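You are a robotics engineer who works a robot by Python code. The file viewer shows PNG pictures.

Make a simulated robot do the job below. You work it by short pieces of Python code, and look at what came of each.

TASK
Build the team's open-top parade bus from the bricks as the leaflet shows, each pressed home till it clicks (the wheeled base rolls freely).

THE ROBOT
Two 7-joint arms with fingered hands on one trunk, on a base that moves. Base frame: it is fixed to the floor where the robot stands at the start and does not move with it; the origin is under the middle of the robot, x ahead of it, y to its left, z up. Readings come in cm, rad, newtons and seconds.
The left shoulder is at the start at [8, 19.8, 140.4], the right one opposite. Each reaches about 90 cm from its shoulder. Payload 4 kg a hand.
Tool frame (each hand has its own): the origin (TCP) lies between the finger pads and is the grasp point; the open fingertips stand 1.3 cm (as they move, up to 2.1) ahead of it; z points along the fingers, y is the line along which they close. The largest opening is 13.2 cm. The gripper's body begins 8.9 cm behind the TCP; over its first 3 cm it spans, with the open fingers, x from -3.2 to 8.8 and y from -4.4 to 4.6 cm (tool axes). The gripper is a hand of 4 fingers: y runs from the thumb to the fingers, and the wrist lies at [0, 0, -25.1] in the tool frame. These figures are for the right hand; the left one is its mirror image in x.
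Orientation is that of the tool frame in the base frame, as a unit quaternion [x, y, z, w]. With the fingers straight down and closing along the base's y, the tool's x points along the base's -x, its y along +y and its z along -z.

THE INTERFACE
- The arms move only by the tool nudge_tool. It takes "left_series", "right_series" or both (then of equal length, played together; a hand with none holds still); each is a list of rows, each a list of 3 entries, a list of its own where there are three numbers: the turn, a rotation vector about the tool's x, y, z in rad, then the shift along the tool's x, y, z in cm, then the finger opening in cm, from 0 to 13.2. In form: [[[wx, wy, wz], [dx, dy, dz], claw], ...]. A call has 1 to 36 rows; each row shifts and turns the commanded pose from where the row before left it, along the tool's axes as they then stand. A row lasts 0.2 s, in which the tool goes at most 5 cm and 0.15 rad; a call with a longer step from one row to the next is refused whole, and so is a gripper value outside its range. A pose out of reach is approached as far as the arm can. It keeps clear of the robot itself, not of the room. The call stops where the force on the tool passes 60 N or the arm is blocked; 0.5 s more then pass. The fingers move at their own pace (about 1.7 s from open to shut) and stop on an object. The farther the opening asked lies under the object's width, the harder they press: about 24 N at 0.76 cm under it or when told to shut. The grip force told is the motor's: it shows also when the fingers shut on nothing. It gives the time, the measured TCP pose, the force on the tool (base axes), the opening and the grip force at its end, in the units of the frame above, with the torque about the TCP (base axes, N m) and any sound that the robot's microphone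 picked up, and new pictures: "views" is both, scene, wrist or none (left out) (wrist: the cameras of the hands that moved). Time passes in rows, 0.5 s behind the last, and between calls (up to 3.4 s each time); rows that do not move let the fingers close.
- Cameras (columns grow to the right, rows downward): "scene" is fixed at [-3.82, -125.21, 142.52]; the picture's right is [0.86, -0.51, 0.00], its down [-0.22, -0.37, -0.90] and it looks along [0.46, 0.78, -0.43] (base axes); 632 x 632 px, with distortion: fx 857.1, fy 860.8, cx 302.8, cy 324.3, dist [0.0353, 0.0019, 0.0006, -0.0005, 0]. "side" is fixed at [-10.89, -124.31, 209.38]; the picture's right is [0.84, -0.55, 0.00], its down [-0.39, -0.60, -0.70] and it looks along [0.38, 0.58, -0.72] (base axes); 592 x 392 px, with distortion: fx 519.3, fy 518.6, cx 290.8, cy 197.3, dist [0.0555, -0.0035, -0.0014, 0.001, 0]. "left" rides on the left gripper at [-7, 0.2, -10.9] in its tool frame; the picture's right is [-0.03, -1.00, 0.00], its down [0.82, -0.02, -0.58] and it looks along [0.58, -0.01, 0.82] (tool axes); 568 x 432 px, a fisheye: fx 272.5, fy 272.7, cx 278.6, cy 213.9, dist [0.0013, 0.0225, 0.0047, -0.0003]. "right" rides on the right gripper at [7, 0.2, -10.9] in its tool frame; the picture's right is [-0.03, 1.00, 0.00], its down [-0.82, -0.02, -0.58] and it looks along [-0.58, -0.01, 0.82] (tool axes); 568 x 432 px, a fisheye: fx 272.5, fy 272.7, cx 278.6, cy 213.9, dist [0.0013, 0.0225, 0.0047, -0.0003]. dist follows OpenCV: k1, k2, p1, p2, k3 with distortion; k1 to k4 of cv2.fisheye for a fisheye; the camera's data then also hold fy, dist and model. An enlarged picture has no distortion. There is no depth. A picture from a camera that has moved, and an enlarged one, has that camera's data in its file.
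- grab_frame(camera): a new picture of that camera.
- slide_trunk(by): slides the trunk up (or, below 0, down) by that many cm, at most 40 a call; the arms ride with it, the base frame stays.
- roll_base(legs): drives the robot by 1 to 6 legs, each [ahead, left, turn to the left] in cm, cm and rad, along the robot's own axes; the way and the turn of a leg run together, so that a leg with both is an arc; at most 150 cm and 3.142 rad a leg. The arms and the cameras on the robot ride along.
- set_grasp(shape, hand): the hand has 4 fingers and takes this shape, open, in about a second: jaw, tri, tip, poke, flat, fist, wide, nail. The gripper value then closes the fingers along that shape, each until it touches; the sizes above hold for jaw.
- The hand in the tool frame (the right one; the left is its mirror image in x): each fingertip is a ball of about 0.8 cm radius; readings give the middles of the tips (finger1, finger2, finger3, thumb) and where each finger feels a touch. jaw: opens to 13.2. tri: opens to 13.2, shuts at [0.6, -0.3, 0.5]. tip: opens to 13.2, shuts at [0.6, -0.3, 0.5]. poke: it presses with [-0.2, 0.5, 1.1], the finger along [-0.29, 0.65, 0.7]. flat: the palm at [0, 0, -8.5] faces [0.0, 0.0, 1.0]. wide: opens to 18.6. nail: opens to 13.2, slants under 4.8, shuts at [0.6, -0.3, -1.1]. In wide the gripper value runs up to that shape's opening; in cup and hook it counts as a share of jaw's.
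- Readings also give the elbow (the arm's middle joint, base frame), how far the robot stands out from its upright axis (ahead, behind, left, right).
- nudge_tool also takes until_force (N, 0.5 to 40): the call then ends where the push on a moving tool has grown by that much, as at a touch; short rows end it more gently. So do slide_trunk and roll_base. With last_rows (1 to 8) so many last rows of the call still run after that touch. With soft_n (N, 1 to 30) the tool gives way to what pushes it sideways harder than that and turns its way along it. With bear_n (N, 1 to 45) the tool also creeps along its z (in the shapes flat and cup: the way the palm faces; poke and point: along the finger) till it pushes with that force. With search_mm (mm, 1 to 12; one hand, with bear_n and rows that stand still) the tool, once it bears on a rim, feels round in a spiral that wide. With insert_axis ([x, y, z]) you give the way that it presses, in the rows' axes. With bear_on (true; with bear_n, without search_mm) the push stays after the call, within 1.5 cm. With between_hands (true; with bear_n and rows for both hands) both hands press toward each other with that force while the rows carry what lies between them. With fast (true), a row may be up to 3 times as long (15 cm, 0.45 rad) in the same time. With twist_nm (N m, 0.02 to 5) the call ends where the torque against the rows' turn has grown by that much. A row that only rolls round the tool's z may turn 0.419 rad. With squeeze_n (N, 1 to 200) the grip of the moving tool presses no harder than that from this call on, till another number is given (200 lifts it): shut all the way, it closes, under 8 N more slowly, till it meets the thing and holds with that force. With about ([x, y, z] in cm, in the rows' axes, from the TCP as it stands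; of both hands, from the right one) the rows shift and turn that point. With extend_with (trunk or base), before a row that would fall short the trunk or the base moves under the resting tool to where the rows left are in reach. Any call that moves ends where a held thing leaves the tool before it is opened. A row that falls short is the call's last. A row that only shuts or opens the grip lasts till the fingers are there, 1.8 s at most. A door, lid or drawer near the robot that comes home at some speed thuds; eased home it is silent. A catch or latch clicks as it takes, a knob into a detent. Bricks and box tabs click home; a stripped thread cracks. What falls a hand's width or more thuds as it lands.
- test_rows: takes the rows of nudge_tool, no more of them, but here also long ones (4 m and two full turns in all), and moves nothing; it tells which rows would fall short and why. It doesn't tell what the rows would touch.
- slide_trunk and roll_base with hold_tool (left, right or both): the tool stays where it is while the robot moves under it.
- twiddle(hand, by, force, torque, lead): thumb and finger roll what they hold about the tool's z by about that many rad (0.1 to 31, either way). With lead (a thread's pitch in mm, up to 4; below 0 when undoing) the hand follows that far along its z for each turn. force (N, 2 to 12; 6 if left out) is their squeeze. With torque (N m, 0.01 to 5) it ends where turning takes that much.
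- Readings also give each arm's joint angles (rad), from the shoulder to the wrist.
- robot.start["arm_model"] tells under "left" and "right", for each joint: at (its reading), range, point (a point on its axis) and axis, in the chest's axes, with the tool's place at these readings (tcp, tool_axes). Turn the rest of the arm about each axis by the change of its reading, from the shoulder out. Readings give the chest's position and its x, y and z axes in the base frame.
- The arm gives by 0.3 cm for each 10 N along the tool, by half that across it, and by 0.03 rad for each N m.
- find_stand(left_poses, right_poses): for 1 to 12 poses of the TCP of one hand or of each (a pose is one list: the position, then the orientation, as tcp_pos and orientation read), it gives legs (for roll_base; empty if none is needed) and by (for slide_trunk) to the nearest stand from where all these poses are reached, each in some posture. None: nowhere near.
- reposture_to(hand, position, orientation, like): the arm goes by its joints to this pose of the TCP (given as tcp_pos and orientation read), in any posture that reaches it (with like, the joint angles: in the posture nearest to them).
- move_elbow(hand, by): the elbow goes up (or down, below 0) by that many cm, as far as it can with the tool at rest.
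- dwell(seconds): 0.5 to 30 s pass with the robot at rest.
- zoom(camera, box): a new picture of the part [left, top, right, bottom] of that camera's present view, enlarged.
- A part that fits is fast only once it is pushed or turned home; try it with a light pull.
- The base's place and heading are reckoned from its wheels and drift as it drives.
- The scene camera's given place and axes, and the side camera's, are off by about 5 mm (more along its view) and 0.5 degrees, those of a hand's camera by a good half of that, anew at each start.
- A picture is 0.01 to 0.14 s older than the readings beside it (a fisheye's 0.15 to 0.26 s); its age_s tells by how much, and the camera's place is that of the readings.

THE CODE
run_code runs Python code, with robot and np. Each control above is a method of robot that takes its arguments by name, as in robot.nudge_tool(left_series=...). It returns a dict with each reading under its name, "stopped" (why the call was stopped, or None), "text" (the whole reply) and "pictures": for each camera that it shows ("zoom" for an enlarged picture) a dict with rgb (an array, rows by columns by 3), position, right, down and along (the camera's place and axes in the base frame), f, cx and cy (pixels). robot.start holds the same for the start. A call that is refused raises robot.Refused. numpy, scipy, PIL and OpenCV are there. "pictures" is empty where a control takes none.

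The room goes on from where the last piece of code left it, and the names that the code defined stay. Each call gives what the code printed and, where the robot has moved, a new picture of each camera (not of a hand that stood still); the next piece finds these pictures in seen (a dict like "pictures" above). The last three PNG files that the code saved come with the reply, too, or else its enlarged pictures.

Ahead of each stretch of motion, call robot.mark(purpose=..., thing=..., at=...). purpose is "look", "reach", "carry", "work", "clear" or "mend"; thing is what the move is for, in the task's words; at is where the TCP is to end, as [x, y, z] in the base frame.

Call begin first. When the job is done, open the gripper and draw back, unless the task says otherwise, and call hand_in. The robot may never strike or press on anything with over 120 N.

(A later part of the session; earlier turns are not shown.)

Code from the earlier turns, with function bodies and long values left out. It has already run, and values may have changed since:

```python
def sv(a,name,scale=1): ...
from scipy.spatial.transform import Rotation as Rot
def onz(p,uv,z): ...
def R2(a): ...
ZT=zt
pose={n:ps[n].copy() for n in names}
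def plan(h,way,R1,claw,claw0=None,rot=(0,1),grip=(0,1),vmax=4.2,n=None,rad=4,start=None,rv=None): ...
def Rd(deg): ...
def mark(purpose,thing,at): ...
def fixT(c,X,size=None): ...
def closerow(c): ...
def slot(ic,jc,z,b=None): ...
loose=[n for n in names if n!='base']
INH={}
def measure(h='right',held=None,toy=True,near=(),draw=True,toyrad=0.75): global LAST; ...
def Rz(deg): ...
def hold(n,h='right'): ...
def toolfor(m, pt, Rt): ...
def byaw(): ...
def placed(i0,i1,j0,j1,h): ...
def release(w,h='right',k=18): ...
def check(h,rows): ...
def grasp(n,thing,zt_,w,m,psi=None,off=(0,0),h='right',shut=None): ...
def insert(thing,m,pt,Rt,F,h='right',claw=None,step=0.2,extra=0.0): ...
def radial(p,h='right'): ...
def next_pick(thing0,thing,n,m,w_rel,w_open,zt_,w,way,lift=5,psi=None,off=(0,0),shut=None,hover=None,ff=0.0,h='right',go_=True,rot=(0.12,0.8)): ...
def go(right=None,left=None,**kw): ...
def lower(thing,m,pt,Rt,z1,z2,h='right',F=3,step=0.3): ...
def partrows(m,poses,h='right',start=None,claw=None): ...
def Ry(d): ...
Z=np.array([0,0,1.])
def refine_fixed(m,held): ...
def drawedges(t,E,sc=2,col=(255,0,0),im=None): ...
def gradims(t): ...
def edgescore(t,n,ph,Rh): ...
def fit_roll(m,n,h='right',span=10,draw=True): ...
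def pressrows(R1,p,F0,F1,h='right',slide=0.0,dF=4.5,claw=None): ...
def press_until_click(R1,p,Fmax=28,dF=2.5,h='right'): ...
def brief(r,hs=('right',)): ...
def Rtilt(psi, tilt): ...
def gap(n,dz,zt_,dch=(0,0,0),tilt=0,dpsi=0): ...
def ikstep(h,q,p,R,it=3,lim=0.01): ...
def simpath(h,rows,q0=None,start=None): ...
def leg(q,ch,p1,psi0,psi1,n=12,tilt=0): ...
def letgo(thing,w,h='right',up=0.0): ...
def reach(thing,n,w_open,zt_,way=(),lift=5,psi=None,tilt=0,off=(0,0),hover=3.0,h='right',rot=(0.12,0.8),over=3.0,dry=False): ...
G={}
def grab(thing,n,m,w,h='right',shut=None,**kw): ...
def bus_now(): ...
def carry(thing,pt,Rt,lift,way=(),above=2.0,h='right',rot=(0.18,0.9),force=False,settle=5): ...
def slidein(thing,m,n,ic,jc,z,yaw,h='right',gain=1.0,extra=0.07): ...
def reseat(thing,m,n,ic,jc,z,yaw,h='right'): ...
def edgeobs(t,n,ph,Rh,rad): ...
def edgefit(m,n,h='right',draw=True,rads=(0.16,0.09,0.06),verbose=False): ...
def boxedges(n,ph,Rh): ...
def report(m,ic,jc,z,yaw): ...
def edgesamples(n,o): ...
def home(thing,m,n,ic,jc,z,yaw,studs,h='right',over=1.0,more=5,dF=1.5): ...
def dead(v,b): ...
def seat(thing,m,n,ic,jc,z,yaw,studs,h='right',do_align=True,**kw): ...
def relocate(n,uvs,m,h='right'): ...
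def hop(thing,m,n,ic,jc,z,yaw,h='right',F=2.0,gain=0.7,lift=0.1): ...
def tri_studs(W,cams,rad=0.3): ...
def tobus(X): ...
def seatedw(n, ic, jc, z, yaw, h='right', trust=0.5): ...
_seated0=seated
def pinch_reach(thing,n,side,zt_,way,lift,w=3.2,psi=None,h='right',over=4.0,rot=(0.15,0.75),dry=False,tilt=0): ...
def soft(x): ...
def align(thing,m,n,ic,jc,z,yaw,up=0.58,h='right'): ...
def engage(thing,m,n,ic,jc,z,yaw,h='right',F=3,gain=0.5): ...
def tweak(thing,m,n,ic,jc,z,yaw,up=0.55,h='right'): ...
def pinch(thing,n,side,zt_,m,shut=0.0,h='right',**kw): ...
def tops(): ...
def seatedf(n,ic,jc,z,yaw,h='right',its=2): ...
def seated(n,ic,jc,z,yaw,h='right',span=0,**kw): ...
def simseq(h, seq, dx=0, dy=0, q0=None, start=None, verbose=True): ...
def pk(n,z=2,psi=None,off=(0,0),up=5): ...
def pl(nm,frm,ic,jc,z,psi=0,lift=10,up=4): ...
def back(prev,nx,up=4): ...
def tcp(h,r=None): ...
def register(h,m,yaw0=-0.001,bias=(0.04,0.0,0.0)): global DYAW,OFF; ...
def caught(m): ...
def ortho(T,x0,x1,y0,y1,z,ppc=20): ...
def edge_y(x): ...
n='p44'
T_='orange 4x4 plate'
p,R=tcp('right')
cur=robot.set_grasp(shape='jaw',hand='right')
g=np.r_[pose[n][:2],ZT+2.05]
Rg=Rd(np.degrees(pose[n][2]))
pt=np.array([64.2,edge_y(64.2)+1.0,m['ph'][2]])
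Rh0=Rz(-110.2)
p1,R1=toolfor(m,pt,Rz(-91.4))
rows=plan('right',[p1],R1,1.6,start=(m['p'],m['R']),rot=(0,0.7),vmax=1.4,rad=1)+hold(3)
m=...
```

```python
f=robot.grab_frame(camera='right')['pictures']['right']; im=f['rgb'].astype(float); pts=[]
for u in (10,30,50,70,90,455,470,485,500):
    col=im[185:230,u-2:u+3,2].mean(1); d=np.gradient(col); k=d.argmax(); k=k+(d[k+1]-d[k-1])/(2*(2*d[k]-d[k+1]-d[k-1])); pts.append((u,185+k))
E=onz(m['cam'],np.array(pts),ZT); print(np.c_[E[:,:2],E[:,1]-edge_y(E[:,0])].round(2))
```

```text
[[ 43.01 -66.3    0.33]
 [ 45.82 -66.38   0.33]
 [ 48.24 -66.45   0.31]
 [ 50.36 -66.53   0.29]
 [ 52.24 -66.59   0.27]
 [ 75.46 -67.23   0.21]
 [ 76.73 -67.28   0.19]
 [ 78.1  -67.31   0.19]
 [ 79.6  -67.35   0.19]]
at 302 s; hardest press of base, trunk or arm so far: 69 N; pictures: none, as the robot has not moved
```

```python
pose[n]=np.r_[m['ph'][:2],np.radians(-91.33)]; INH.pop('right',None)
Rg=Rd(-91.33); pin=np.r_[pose[n][:2]+R2(pose[n][2])@np.array([2.2,0]),ZT+0.62]; g=pin-Rg@np.array([1.8,0,0]); G['right']=(g,Rg)
p,R=m['p'],m['R']
rows=[[[0,0,0],(R.T@(0.55*Z)).tolist(),1.6],[[0,0,0],(R.T@(0.7*Z)).tolist(),1.6]]
rows+=plan('right',[g+[0,0,2.9],g+[0,0,0.3]],Rg,7.7,claw0=7.7,start=(p+1.25*Z,R),n=8,rad=1.2)+[[[0,0,0],[0,0,0],7.7]]*4
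if check('right',rows):
    mark('reach',T_,g); go(right=rows,until_force=5); print(cur['right_fingertips'],cur.get('right_touch'))
    m=measure('right',None,toy=False,near=['g14','red','p44'],draw=False); print('to go',m['R'].T@(g-m['p']),Rot.from_matrix(Rg.T@m['R']).as_rotvec(degrees=True))
    sv(fixT('scene',pin,130)['rgb'],'a.png',1.3)
```

```text
14 rows; column gap 8.7 joint margin 0.69 4 every row is in reach
t 306.4 right W [ 64.05 -69.58  78.94] rpy [ -0.2   0.2 -91.4] F [-0.07, 0.03, -0.05] T [-0.02, -0.01, -0.01] w 7.77 g 0.0
[[1.84, 4.65, 0.55], [-1.85, 4.63, 0.62], [-1.78, -4.57, 0.53], [1.82, -4.68, 0.53]] None
tool seen [ 64.203 -69.96   78.965] minus reading [ 0.154 -0.382  0.027] rot [ 0.005  0.002 -0.008] n 18 / 18 0.007
to go [0.08  0.017 0.086] [0.342 0.529 0.506]
at 306 s; hardest press of base, trunk or arm so far: 69 N; pictures: scene, right, side, a.png
```

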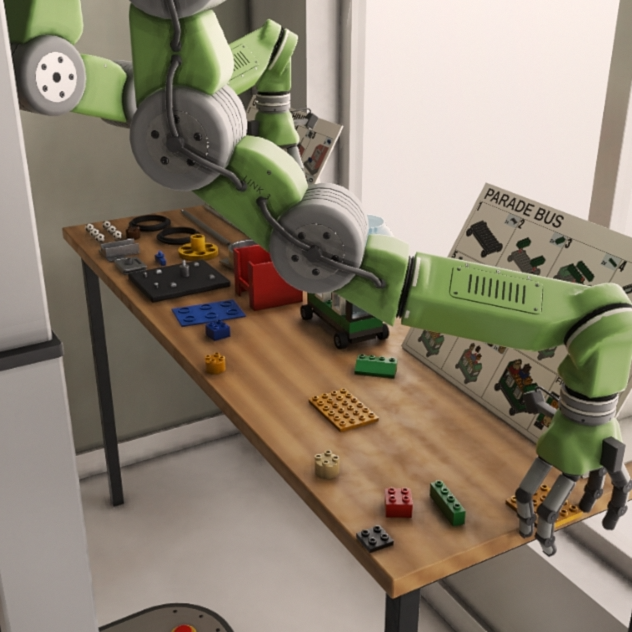

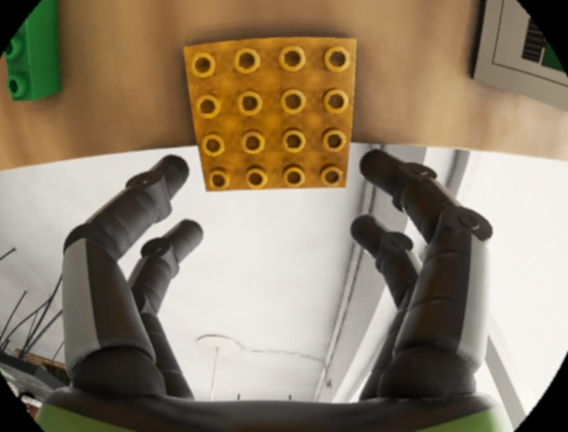

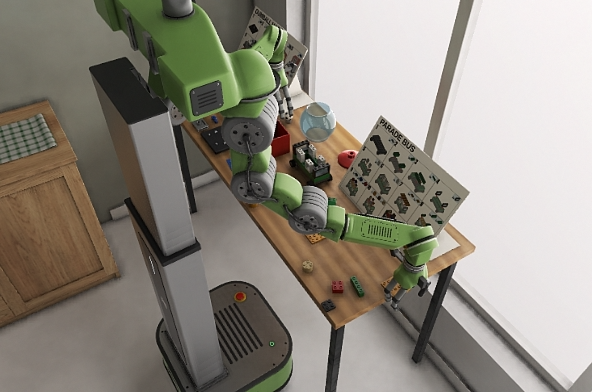

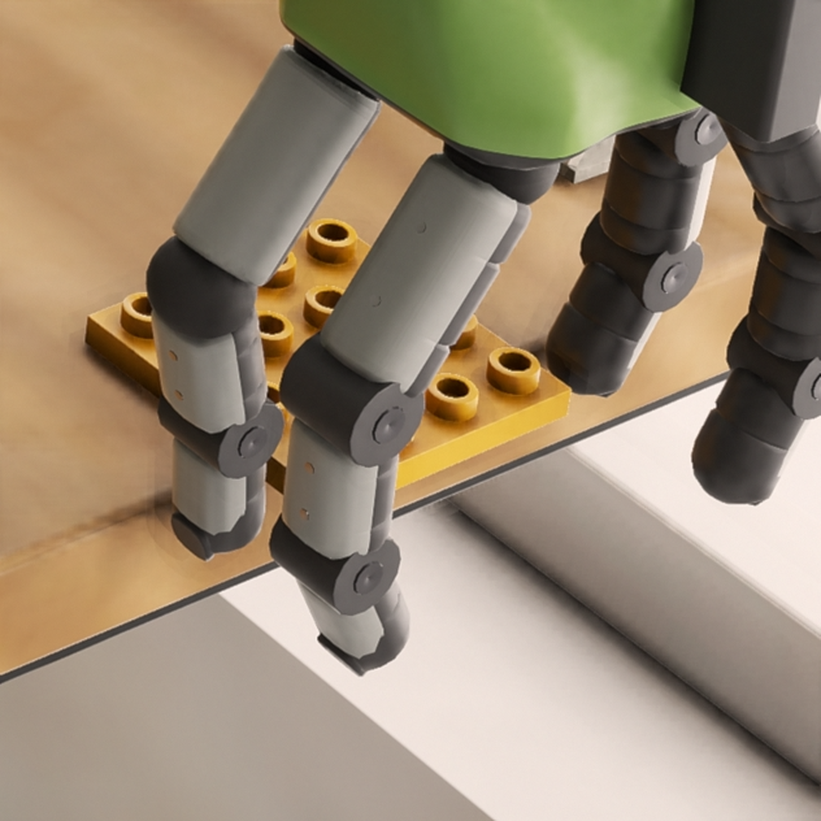

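```python
mark('reach',T_,g)
go(right=[[[0,0,0],[0.03,0,0.03],7.0]]+closerow(5.2)*5,squeeze_n=15); print(cur['right_fingertips'],cur.get('right_touch'))
INH['right']=(m['R'].T@(np.r_[pose[n][:2],ZT]-m['p']),m['R'].T@Rz(np.degrees(pose[n][2]))); loose.remove(n)
m=measure('right',n,toy=False,near=['g14','red','p44'],draw=False)
sv(fixT('scene',pin,130)['rgb'],'a.png',1.3)
```

```text
t 309.1 right W [ 64.02 -69.56  78.94] rpy [ -0.2   0.2 -91.4] F [-0.03, -0.07, -0.13] T [-0.01, 0.02, -0.01] w 5.21 g 5.8
[[1.81, 3.6, 0.47], [-1.79, 2.27, 0.31], [-1.78, -2.31, 0.32], [1.84, -3.7, 0.49]] [[1.84, 3.08, 0.46], None, None, [1.82, -3.23, 0.45]]
tool seen [ 64.332 -69.999  78.89 ] minus reading [ 0.313 -0.44  -0.048] rot [0.002 0.009 0.   ] n 16 / 18 0.0078
held n [16] res [[0.001, 0.002, 0.001, 0.001, 0.0, 0.002, 0.001, 0.001, 0.001, 0.001, 0.001, 0.002, 0.002, 0.001, 0.001, 0.002]]
held at [ 64.306 -65.872  78.274] rpy [ -0.81   0.28 -91.49] in hand [ 4.121 -0.118  0.642]
at 309 s; hardest press of base, trunk or arm so far: 69 N; pictures: scene, right, side, a.png
```

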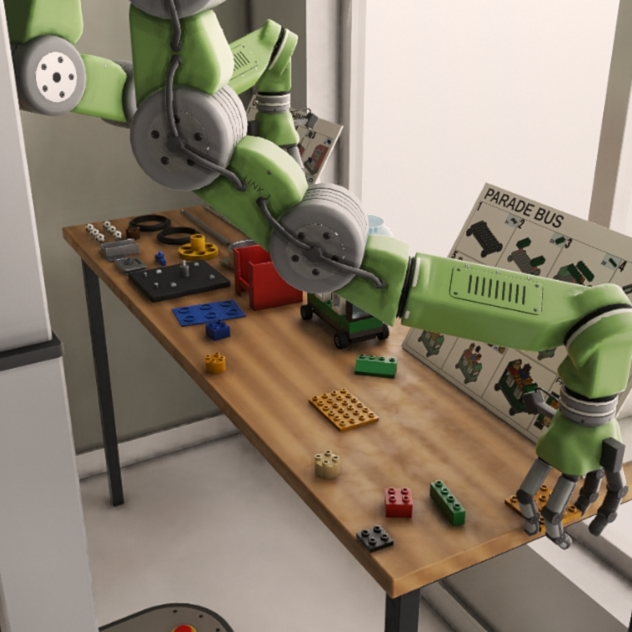

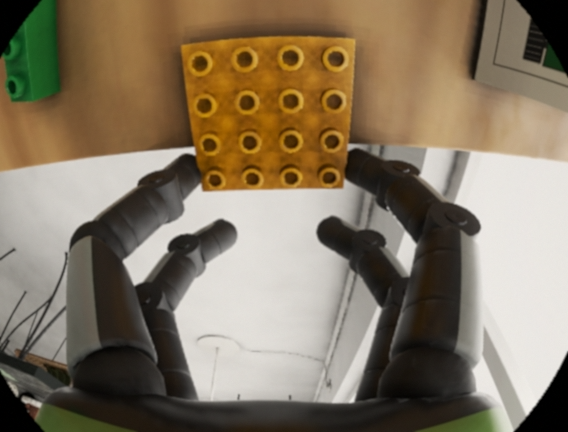

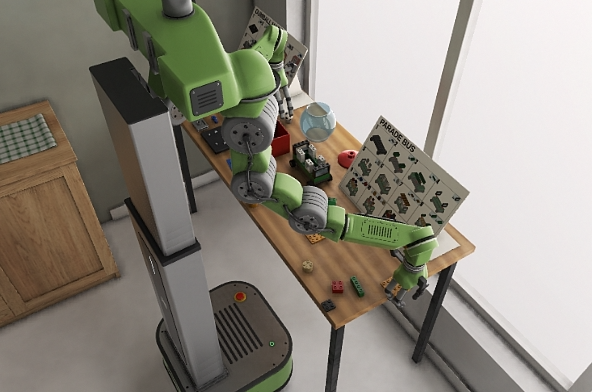

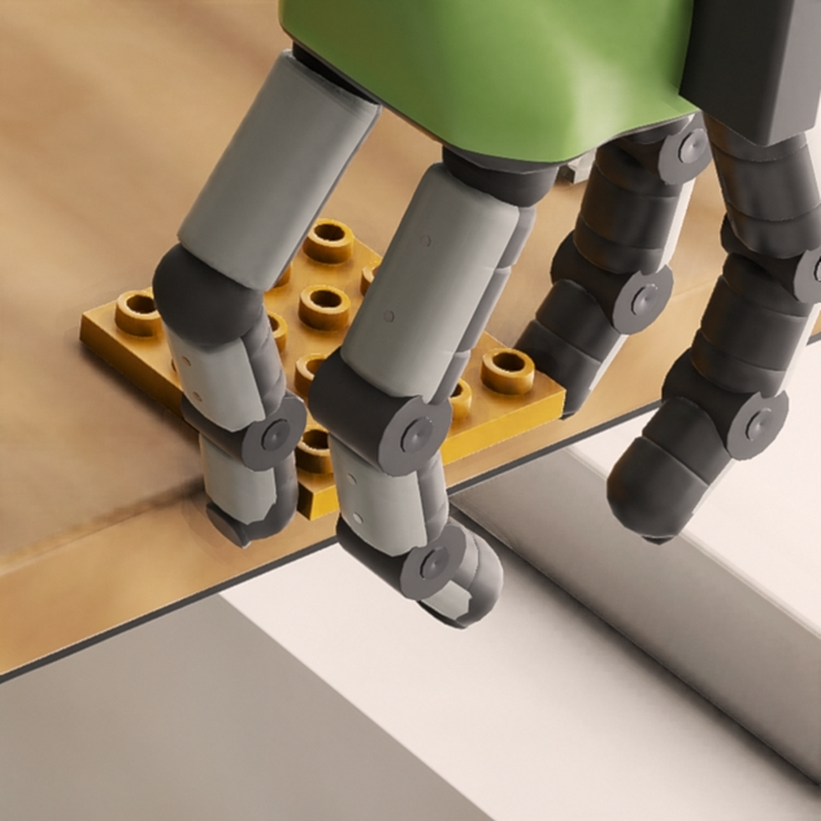

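```python
go(right=closerow(0.0)*4,squeeze_n=14); print(cur['right_fingertips'],cur.get('right_touch'))
m=measure('right',n,toy=False,near=['g14','red','p44'],draw=False)
sv(fixT('scene',pin,130)['rgb'],'a.png',1.3)
```

```text
t 310.1 right W [ 64.02 -69.56  78.94] rpy [ -0.2   0.2 -91.4] F [0.17, 0.03, 0.19] T [0.02, 0.0, 0.0] w 4.64 g 13.8
[[1.81, 3.6, 0.47], [-1.85, 0.9, -0.16], [-1.82, -0.83, -0.11], [1.83, -3.71, 0.47]] [[1.83, 3.14, 0.44], None, None, [1.88, -3.34, 0.48]]
tool seen [ 64.313 -70.001  78.872] minus reading [ 0.294 -0.443 -0.065] rot [0.003 0.008 0.   ] n 16 / 18 0.0073
held n [16] res [[0.0, 0.001, 0.002, 0.002, 0.0, 0.001, 0.0, 0.0, 0.0, 0.001, 0.001, 0.001, 0.001, 0.001, 0.0, 0.001]]
held at [ 64.306 -65.875  78.272] rpy [ -0.76   0.17 -91.46] in hand [ 4.121 -0.099  0.63 ]
at 310 s; hardest press of base, trunk or arm so far: 69 N; pictures: scene, right, side, a.png
```

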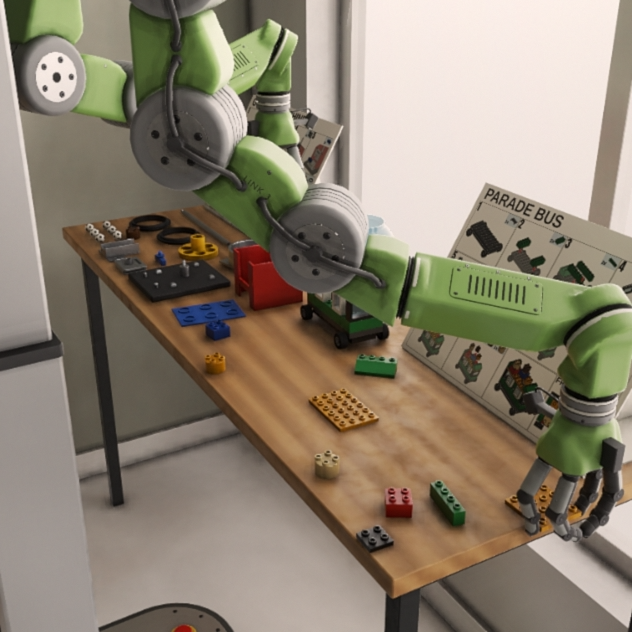

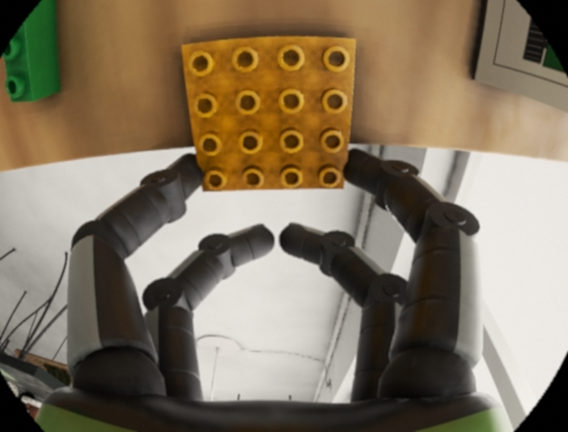

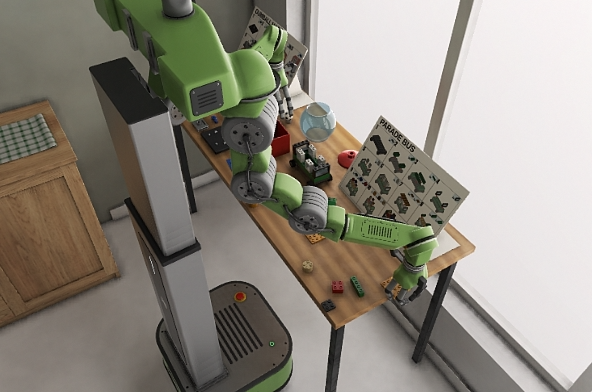

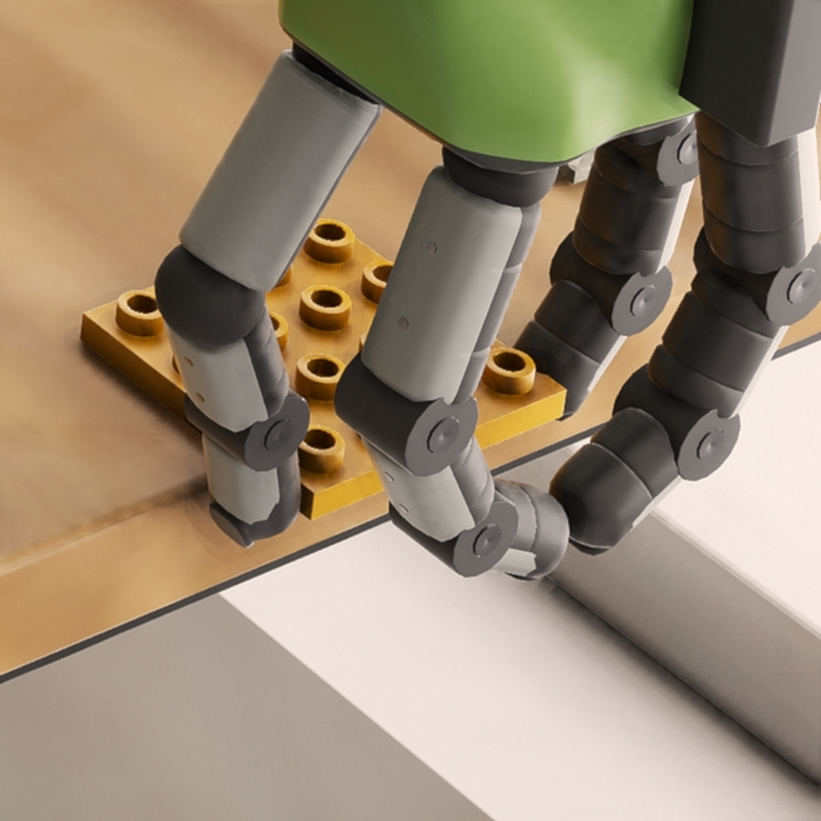

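```python
p,R=m['p'],m['R']
rows=plan('right',[p+[0,0,1.6],p+[0.3,7,2.4]],R,0.0,start=(p,R),n=9,rad=1.0)+hold(4)
if check('right',rows):
    mark('carry',T_,p+[0.3,7,2.4]); go(right=rows); print(cur['right_fingertips'],cur.get('right_touch'))
    m=measure('right',n,toy=False,near=['g14','red','blk','p46'],draw=False)
    sv(fixT('scene',m['ph'],130)['rgb'],'a.png',1.3)
```

```text
13 rows; column gap 7.6 joint margin 0.69 4 every row is in reach
t 312.7 right W [ 64.24 -62.7   81.15] rpy [ -0.2   0.1 -91.2] F [-0.02, 0.26, 0.11] T [0.02, 0.0, -0.02] w 4.64 g 13.8
[[1.81, 3.6, 0.47], [-1.85, 0.9, -0.16], [-1.82, -0.83, -0.11], [1.83, -3.71, 0.47]] [[1.77, 3.11, 0.49], None, None, [1.88, -3.32, 0.51]]
tool seen [ 64.42  -62.882  81.197] minus reading [ 0.179 -0.184  0.05 ] rot [-0.002 -0.001 -0.001] n 9 / 9 0.0011
held n [16] res [[0.001, 0.002, 0.001, 0.001, 0.0, 0.002, 0.001, 0.001, 0.002, 0.0, 0.001, 0.002, 0.002, 0.0, 0.001, 0.002]]
held at [ 64.412 -58.767  80.511] rpy [ -0.19  -1.61 -91.37] in hand [ 4.114 -0.1    0.685]
at 313 s; hardest press of base, trunk or arm so far: 69 N; pictures: scene, right, side, a.png
```

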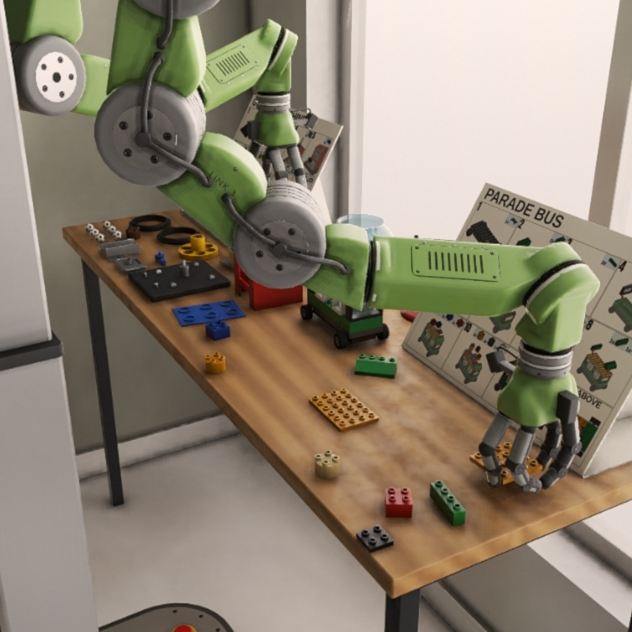

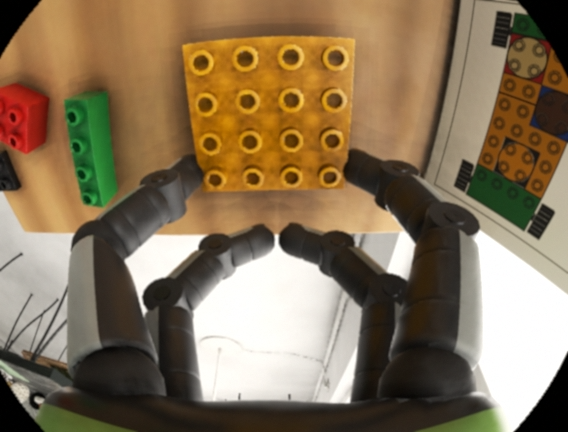

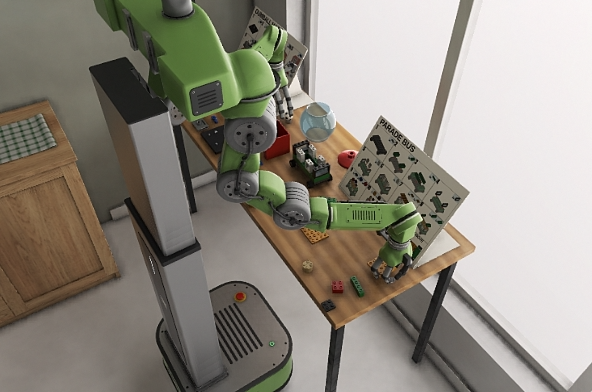

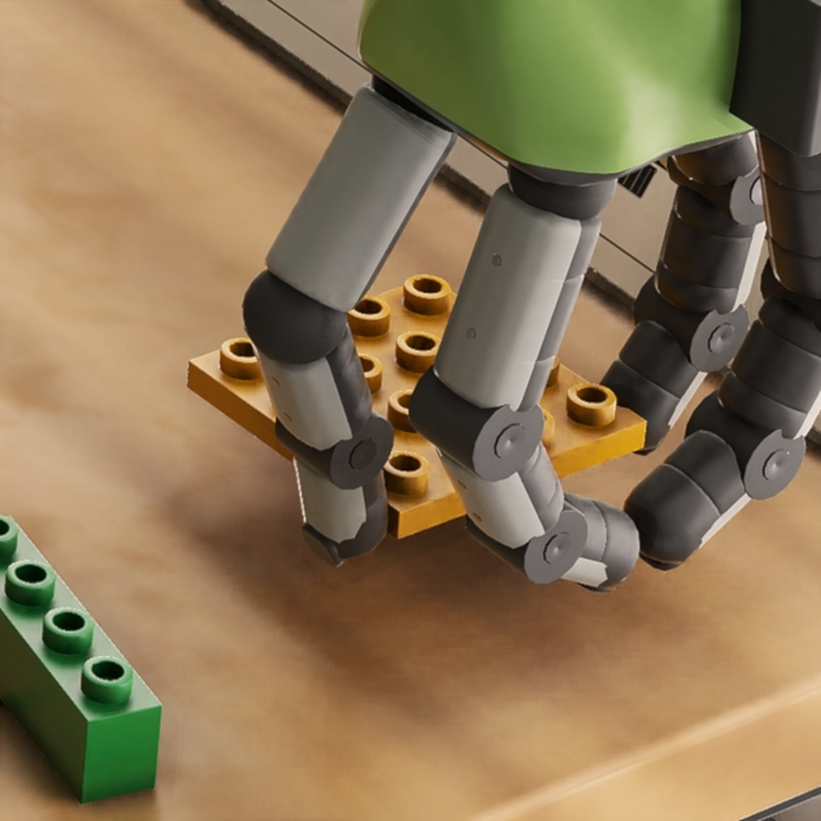

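```python
bus_now()
A=(n,1.5,1.5,8.96,0)
if carry(T_,slot(1.5,1.5,8.96+1.25),Rz(byaw()),3.5,way=[np.array([68.5,-46,ZT+9]),np.array([70.5,-28,ZT+14])],above=3.0,rot=(0.2,0.7),settle=8):
    print(cur['right_fingertips'],cur.get('right_touch'))
    m=seated(*A)
```

```text
bus [ 71.435 -10.247] -94.49 [4, 20] 0.017
25 rows; column gap 4.1 joint margin 0.37 4 every row is in reach
t 318.4 right W [71.2  -9.38 88.87] rpy [  0.    1.4 -94.1] F [0.02, -0.06, -0.26] T [0.01, -0.03, 0.03] w 4.63 g 14.0
[[1.81, 3.6, 0.47], [-1.85, 0.9, -0.16], [-1.82, -0.83, -0.11], [1.83, -3.71, 0.47]] [[1.8, 3.13, 0.5], None, None, [1.79, -3.32, 0.5]]
bus [ 71.443 -10.256] -94.49 moved [ 0.007 -0.008] [13, 11] 0.0128
tool seen [71.274 -9.6   88.832] minus reading [ 0.076 -0.22  -0.035] rot [-0.    -0.004 -0.002] n 6 / 6 0.0023
held n [16, 6, 4] res [[0.003, 0.002, 0.003, 0.001, 0.002, 0.003, 0.003, 0.002, 0.002, 0.002, 0.002, 0.002, 0.002, 0.002, 0.002, 0.001], [0.045, 0.04, 0.044, 0.039, 0.04, 0.039], [0.032, 0.027, 0.025, 0.029]]
held at [71.483 -5.483 88.195] rpy [ -0.03  -1.35 -94.25] in hand [ 4.104 -0.092  0.735]
latest shift [ 0.033 -0.013  0.001] [6, 4]
ERROR from seat (along, across, up) [ 0.05  -0.3    0.975] roll pitch yaw [-0.03 -1.35  0.24]
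at 318 s; hardest press of base, trunk or arm so far: 69 N; pictures: scene, right, side, m.png
```

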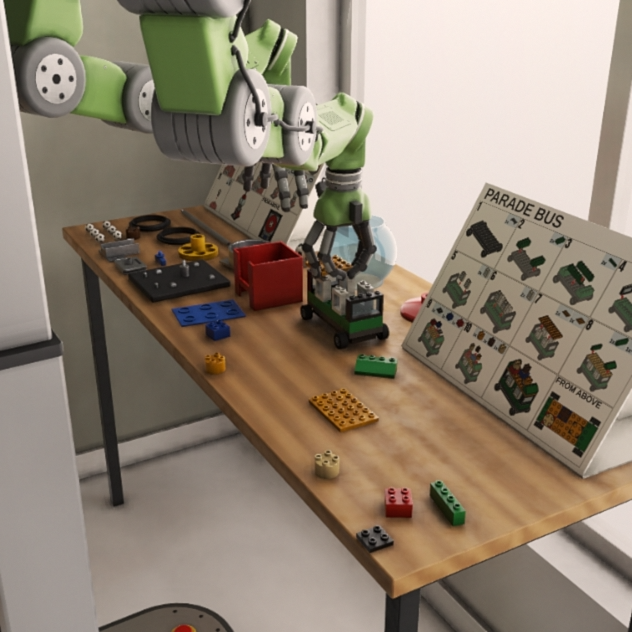

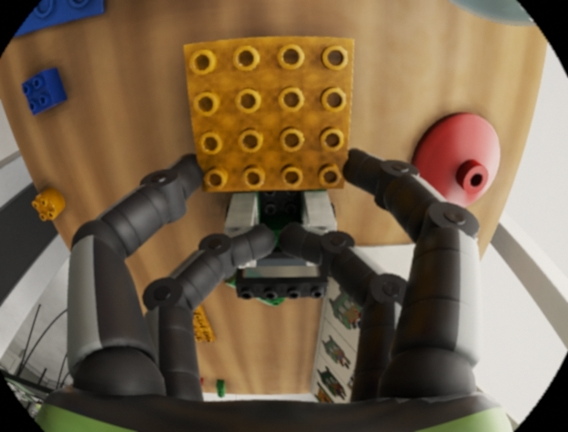

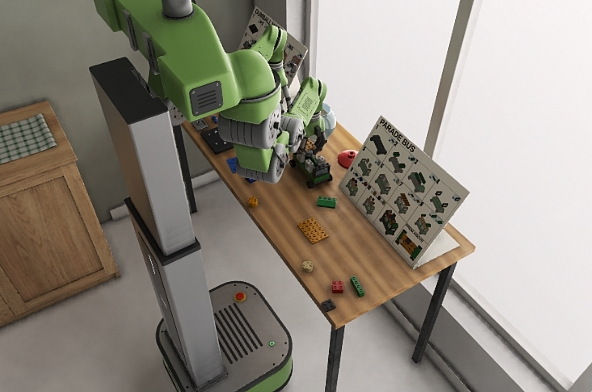

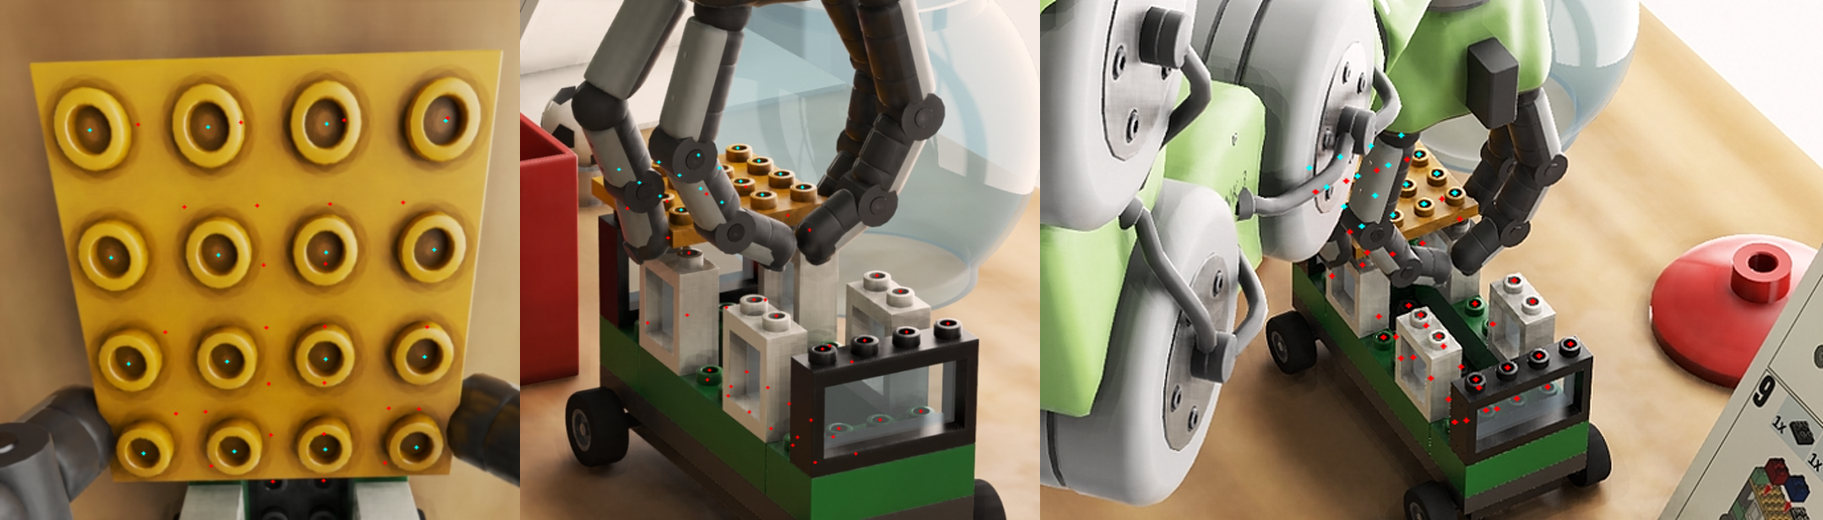

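```python
NEAR=['blue','org']
def seated(n,ic,jc,z,yaw,h='right',span=0,**kw):
    return _seated0(n,ic,jc,z,yaw,h,span,near=[k for k in NEAR if k!=n and k in loose],**kw)
m=seated(*A)
m=align(T_,m,*A,up=0.66)
```

```text
bus [ 71.444 -10.256] -94.49 moved [ 0.001 -0.   ] [13, 11] 0.0126
tool seen [71.28  -9.602 88.823] minus reading [ 0.083 -0.222 -0.045] rot [-0.001 -0.003 -0.002] n 14 / 14 0.0031
held n [16, 6, 4] res [[0.002, 0.004, 0.002, 0.001, 0.002, 0.001, 0.002, 0.002, 0.001, 0.001, 0.003, 0.003, 0.001, 0.002, 0.001, 0.004], [0.039, 0.031, 0.036, 0.031, 0.033, 0.033], [0.029, 0.02, 0.023, 0.019]]
held at [71.494 -5.484 88.186] rpy [  0.06  -1.38 -94.28] in hand [ 4.106 -0.091  0.732]
latest shift [ 0.026 -0.011  0.005] [6, 4]
ERROR from seat (along, across, up) [ 0.048 -0.297  0.971] roll pitch yaw [ 0.06 -1.38  0.21]
t 319.9 right W [71.61 -9.65 88.66] rpy [ -0.4   2.4 -94.1] F [-0.08, -0.31, -0.3] T [0.02, -0.01, 0.0] w 4.63 g 13.9
bus [ 71.442 -10.255] -94.49 moved [-0.001  0.   ] [12, 11] 0.0123
tool seen [71.593 -9.742 88.612] minus reading [-0.016 -0.093 -0.046] rot [-0.003 -0.003 -0.002] n 16 / 16 0.0046
held n [16, 6, 3] res [[0.002, 0.004, 0.002, 0.002, 0.002, 0.002, 0.001, 0.001, 0.0, 0.001, 0.002, 0.002, 0.001, 0.001, 0.002, 0.004], [0.021, 0.015, 0.02, 0.013, 0.011, 0.013], [0.014, 0.018, 0.014]]
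held at [71.799 -5.613 88.044] rpy [ -0.35  -0.48 -94.23] in hand [ 4.107 -0.092  0.732]
latest shift [ 0.02   0.016 -0.005] [6, 4]
ERROR from seat (along, across, up) [0.126 0.011 0.819] roll pitch yaw [-0.35 -0.48  0.26]
asked [ 0.21   0.018 -0.218] [0.    1.127 0.   ] got [ 0.299 -0.102 -0.152]
at 320 s; hardest press of base, trunk or arm so far: 69 N; pictures: scene, right, side, m.png
```

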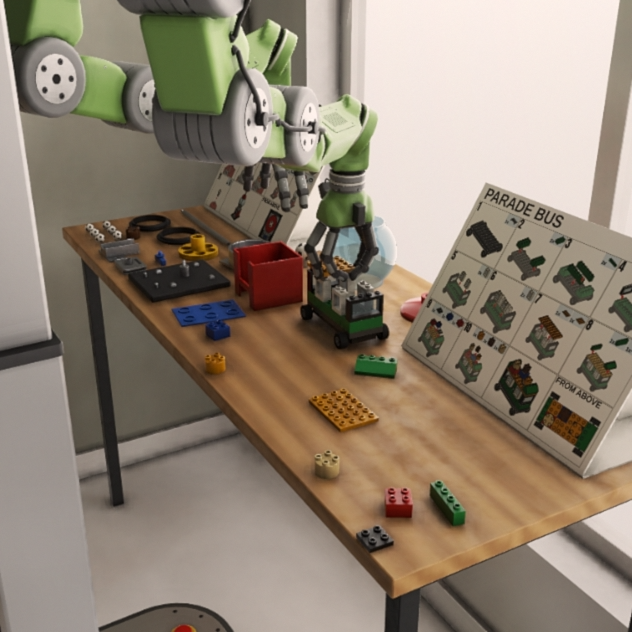

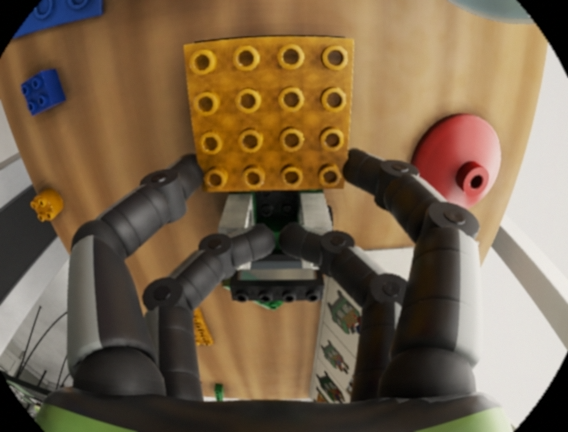

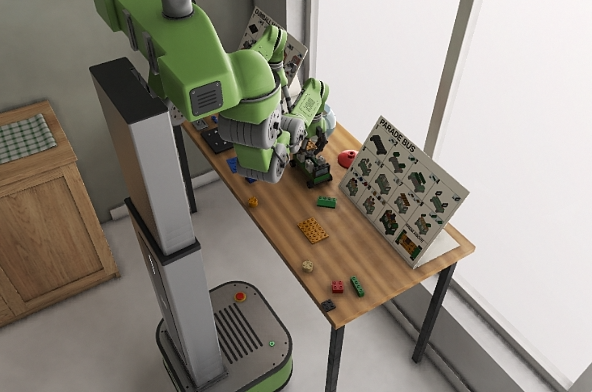

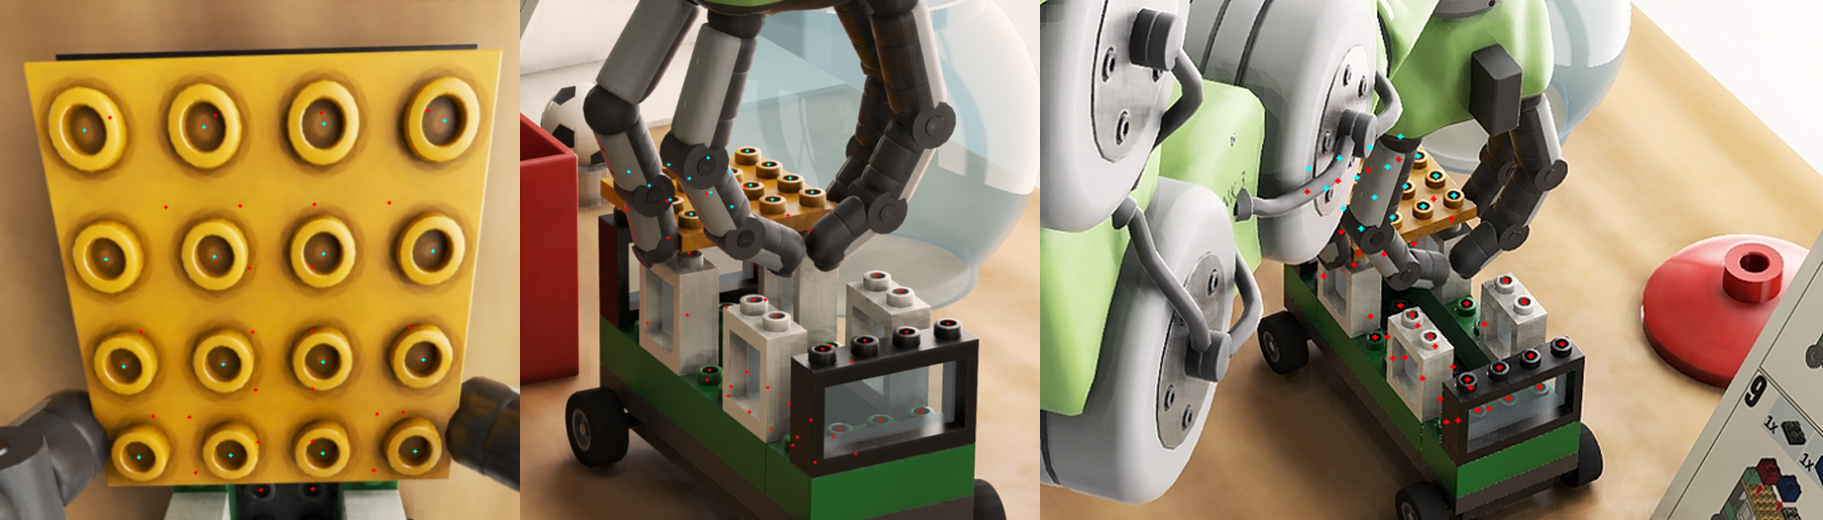

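```python
A=(n,1.5-0.03/1.6,1.5,8.96,0)
m=report(m,*A[1:]); R=m['R']; d=Rz(byaw())@soft([-m['err'][0],0,0.58-m['err'][2]])
mark('carry',T_,m['p']+d); go(right=[[[0,0,0],(R.T@d/2).tolist(),0.0]]*2+hold(4)); m=seated(*A)
```

```text
ERROR from seat (along, across, up) [0.156 0.011 0.819] roll pitch yaw [-0.35 -0.48  0.26]
t 321.2 right W [71.8  -9.22 88.52] rpy [ -0.4   2.4 -94.1] F [0.25, 0.02, -0.2] T [-0.03, 0.02, -0.01] w 4.63 g 13.7
bus [ 71.443 -10.256] -94.48 moved [ 0. -0.] [12, 11] 0.0125
tool seen [71.675 -9.577 88.543] minus reading [-0.122 -0.358  0.025] rot [-0.002 -0.003 -0.002] n 17 / 17 0.0044
held n [16, 6, 3] res [[0.002, 0.004, 0.001, 0.002, 0.002, 0.002, 0.001, 0.001, 0.001, 0.002, 0.002, 0.0, 0.001, 0.001, 0.001, 0.001], [0.015, 0.005, 0.011, 0.006, 0.007, 0.004], [0.017, 0.021, 0.017]]
held at [71.881 -5.449 87.972] rpy [ -0.42  -0.48 -94.25] in hand [ 4.106 -0.093  0.736]
latest shift [ 0.014  0.022 -0.011] [6, 4]
ERROR from seat (along, across, up) [-0.019  0.074  0.741] roll pitch yaw [-0.42 -0.48  0.23]
at 321 s; hardest press of base, trunk or arm so far: 69 N; pictures: scene, side, m.png
```

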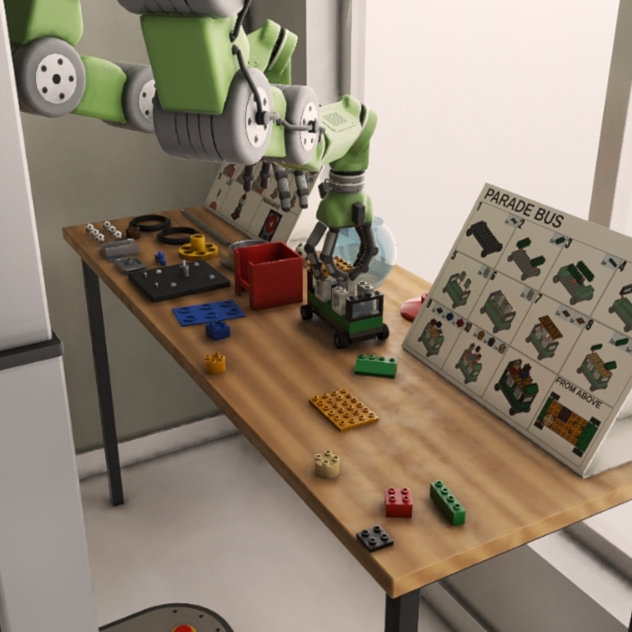

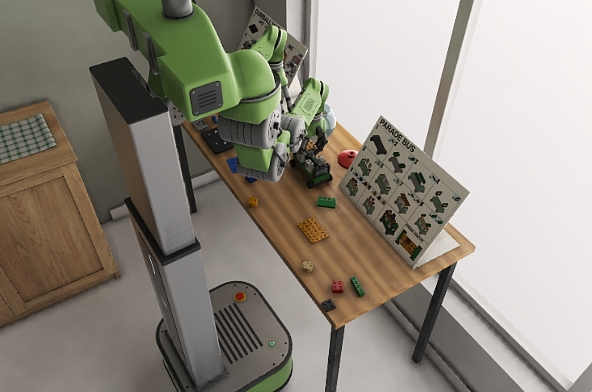

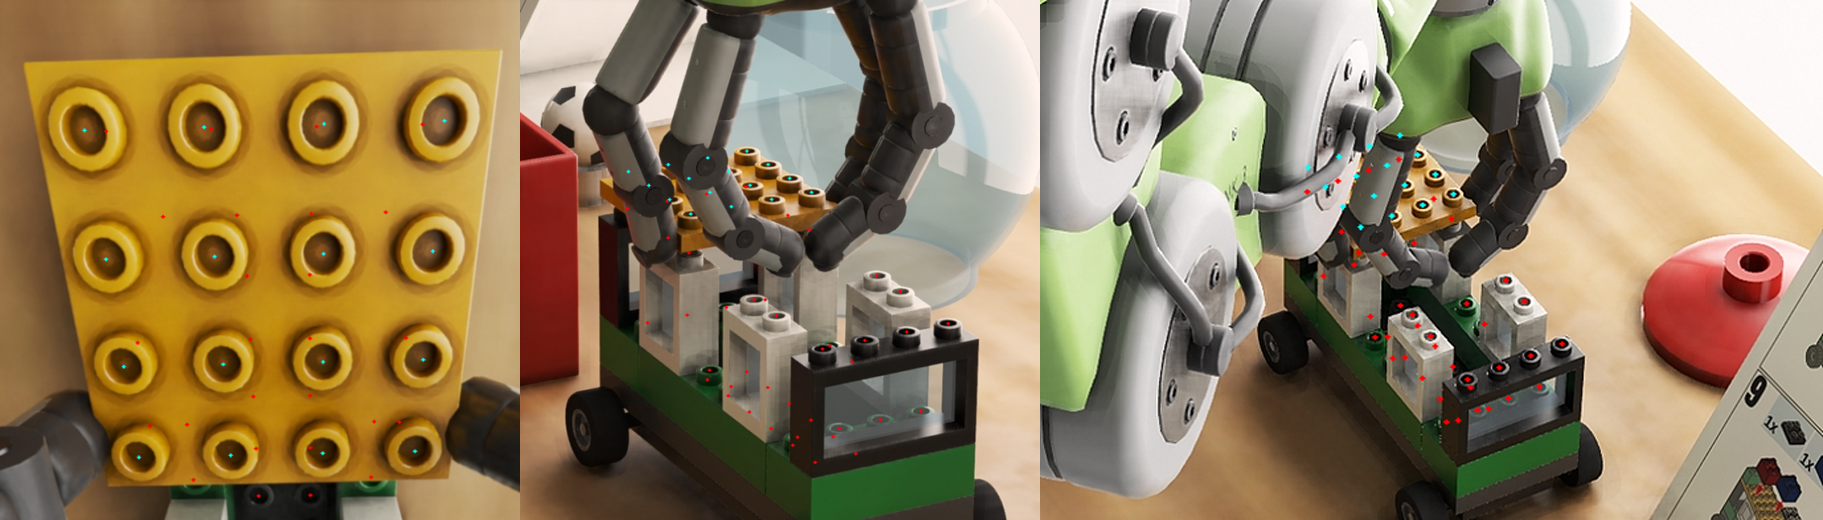

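```python
R=m['R']; d=Rz(byaw())@np.array([0.0,-0.06,-0.2])
mark('carry',T_,m['p']+d); go(right=[[[0,0,0],(R.T@d/2).tolist(),0.0]]*2+hold(4)); m=seated(*A)
```

```text
t 322.5 right W [71.72 -9.4  88.37] rpy [ -0.4   2.4 -94.1] F [0.15, 0.1, 0.05] T [-0.03, 0.03, 0.02] w 4.63 g 13.9
bus [ 71.442 -10.256] -94.48 moved [-0.001 -0.001] [12, 11] 0.013
tool seen [71.677 -9.624 88.363] minus reading [-0.041 -0.224 -0.005] rot [-0.003 -0.003 -0.002] n 17 / 18 0.0076
held n [16, 6, 4] res [[0.002, 0.003, 0.003, 0.001, 0.002, 0.002, 0.001, 0.002, 0.001, 0.002, 0.002, 0.001, 0.001, 0.001, 0.001, 0.0], [0.023, 0.018, 0.022, 0.018, 0.016, 0.015], [0.01, 0.01, 0.004, 0.005]]
held at [71.881 -5.496 87.786] rpy [ -0.46  -0.5  -94.24] in hand [ 4.106 -0.094  0.738]
latest shift [ 0.016  0.004 -0.006] [6, 4]
ERROR from seat (along, across, up) [0.045 0.082 0.56 ] roll pitch yaw [-0.46 -0.5   0.24]
at 323 s; hardest press of base, trunk or arm so far: 69 N; pictures: scene, side, m.png
```

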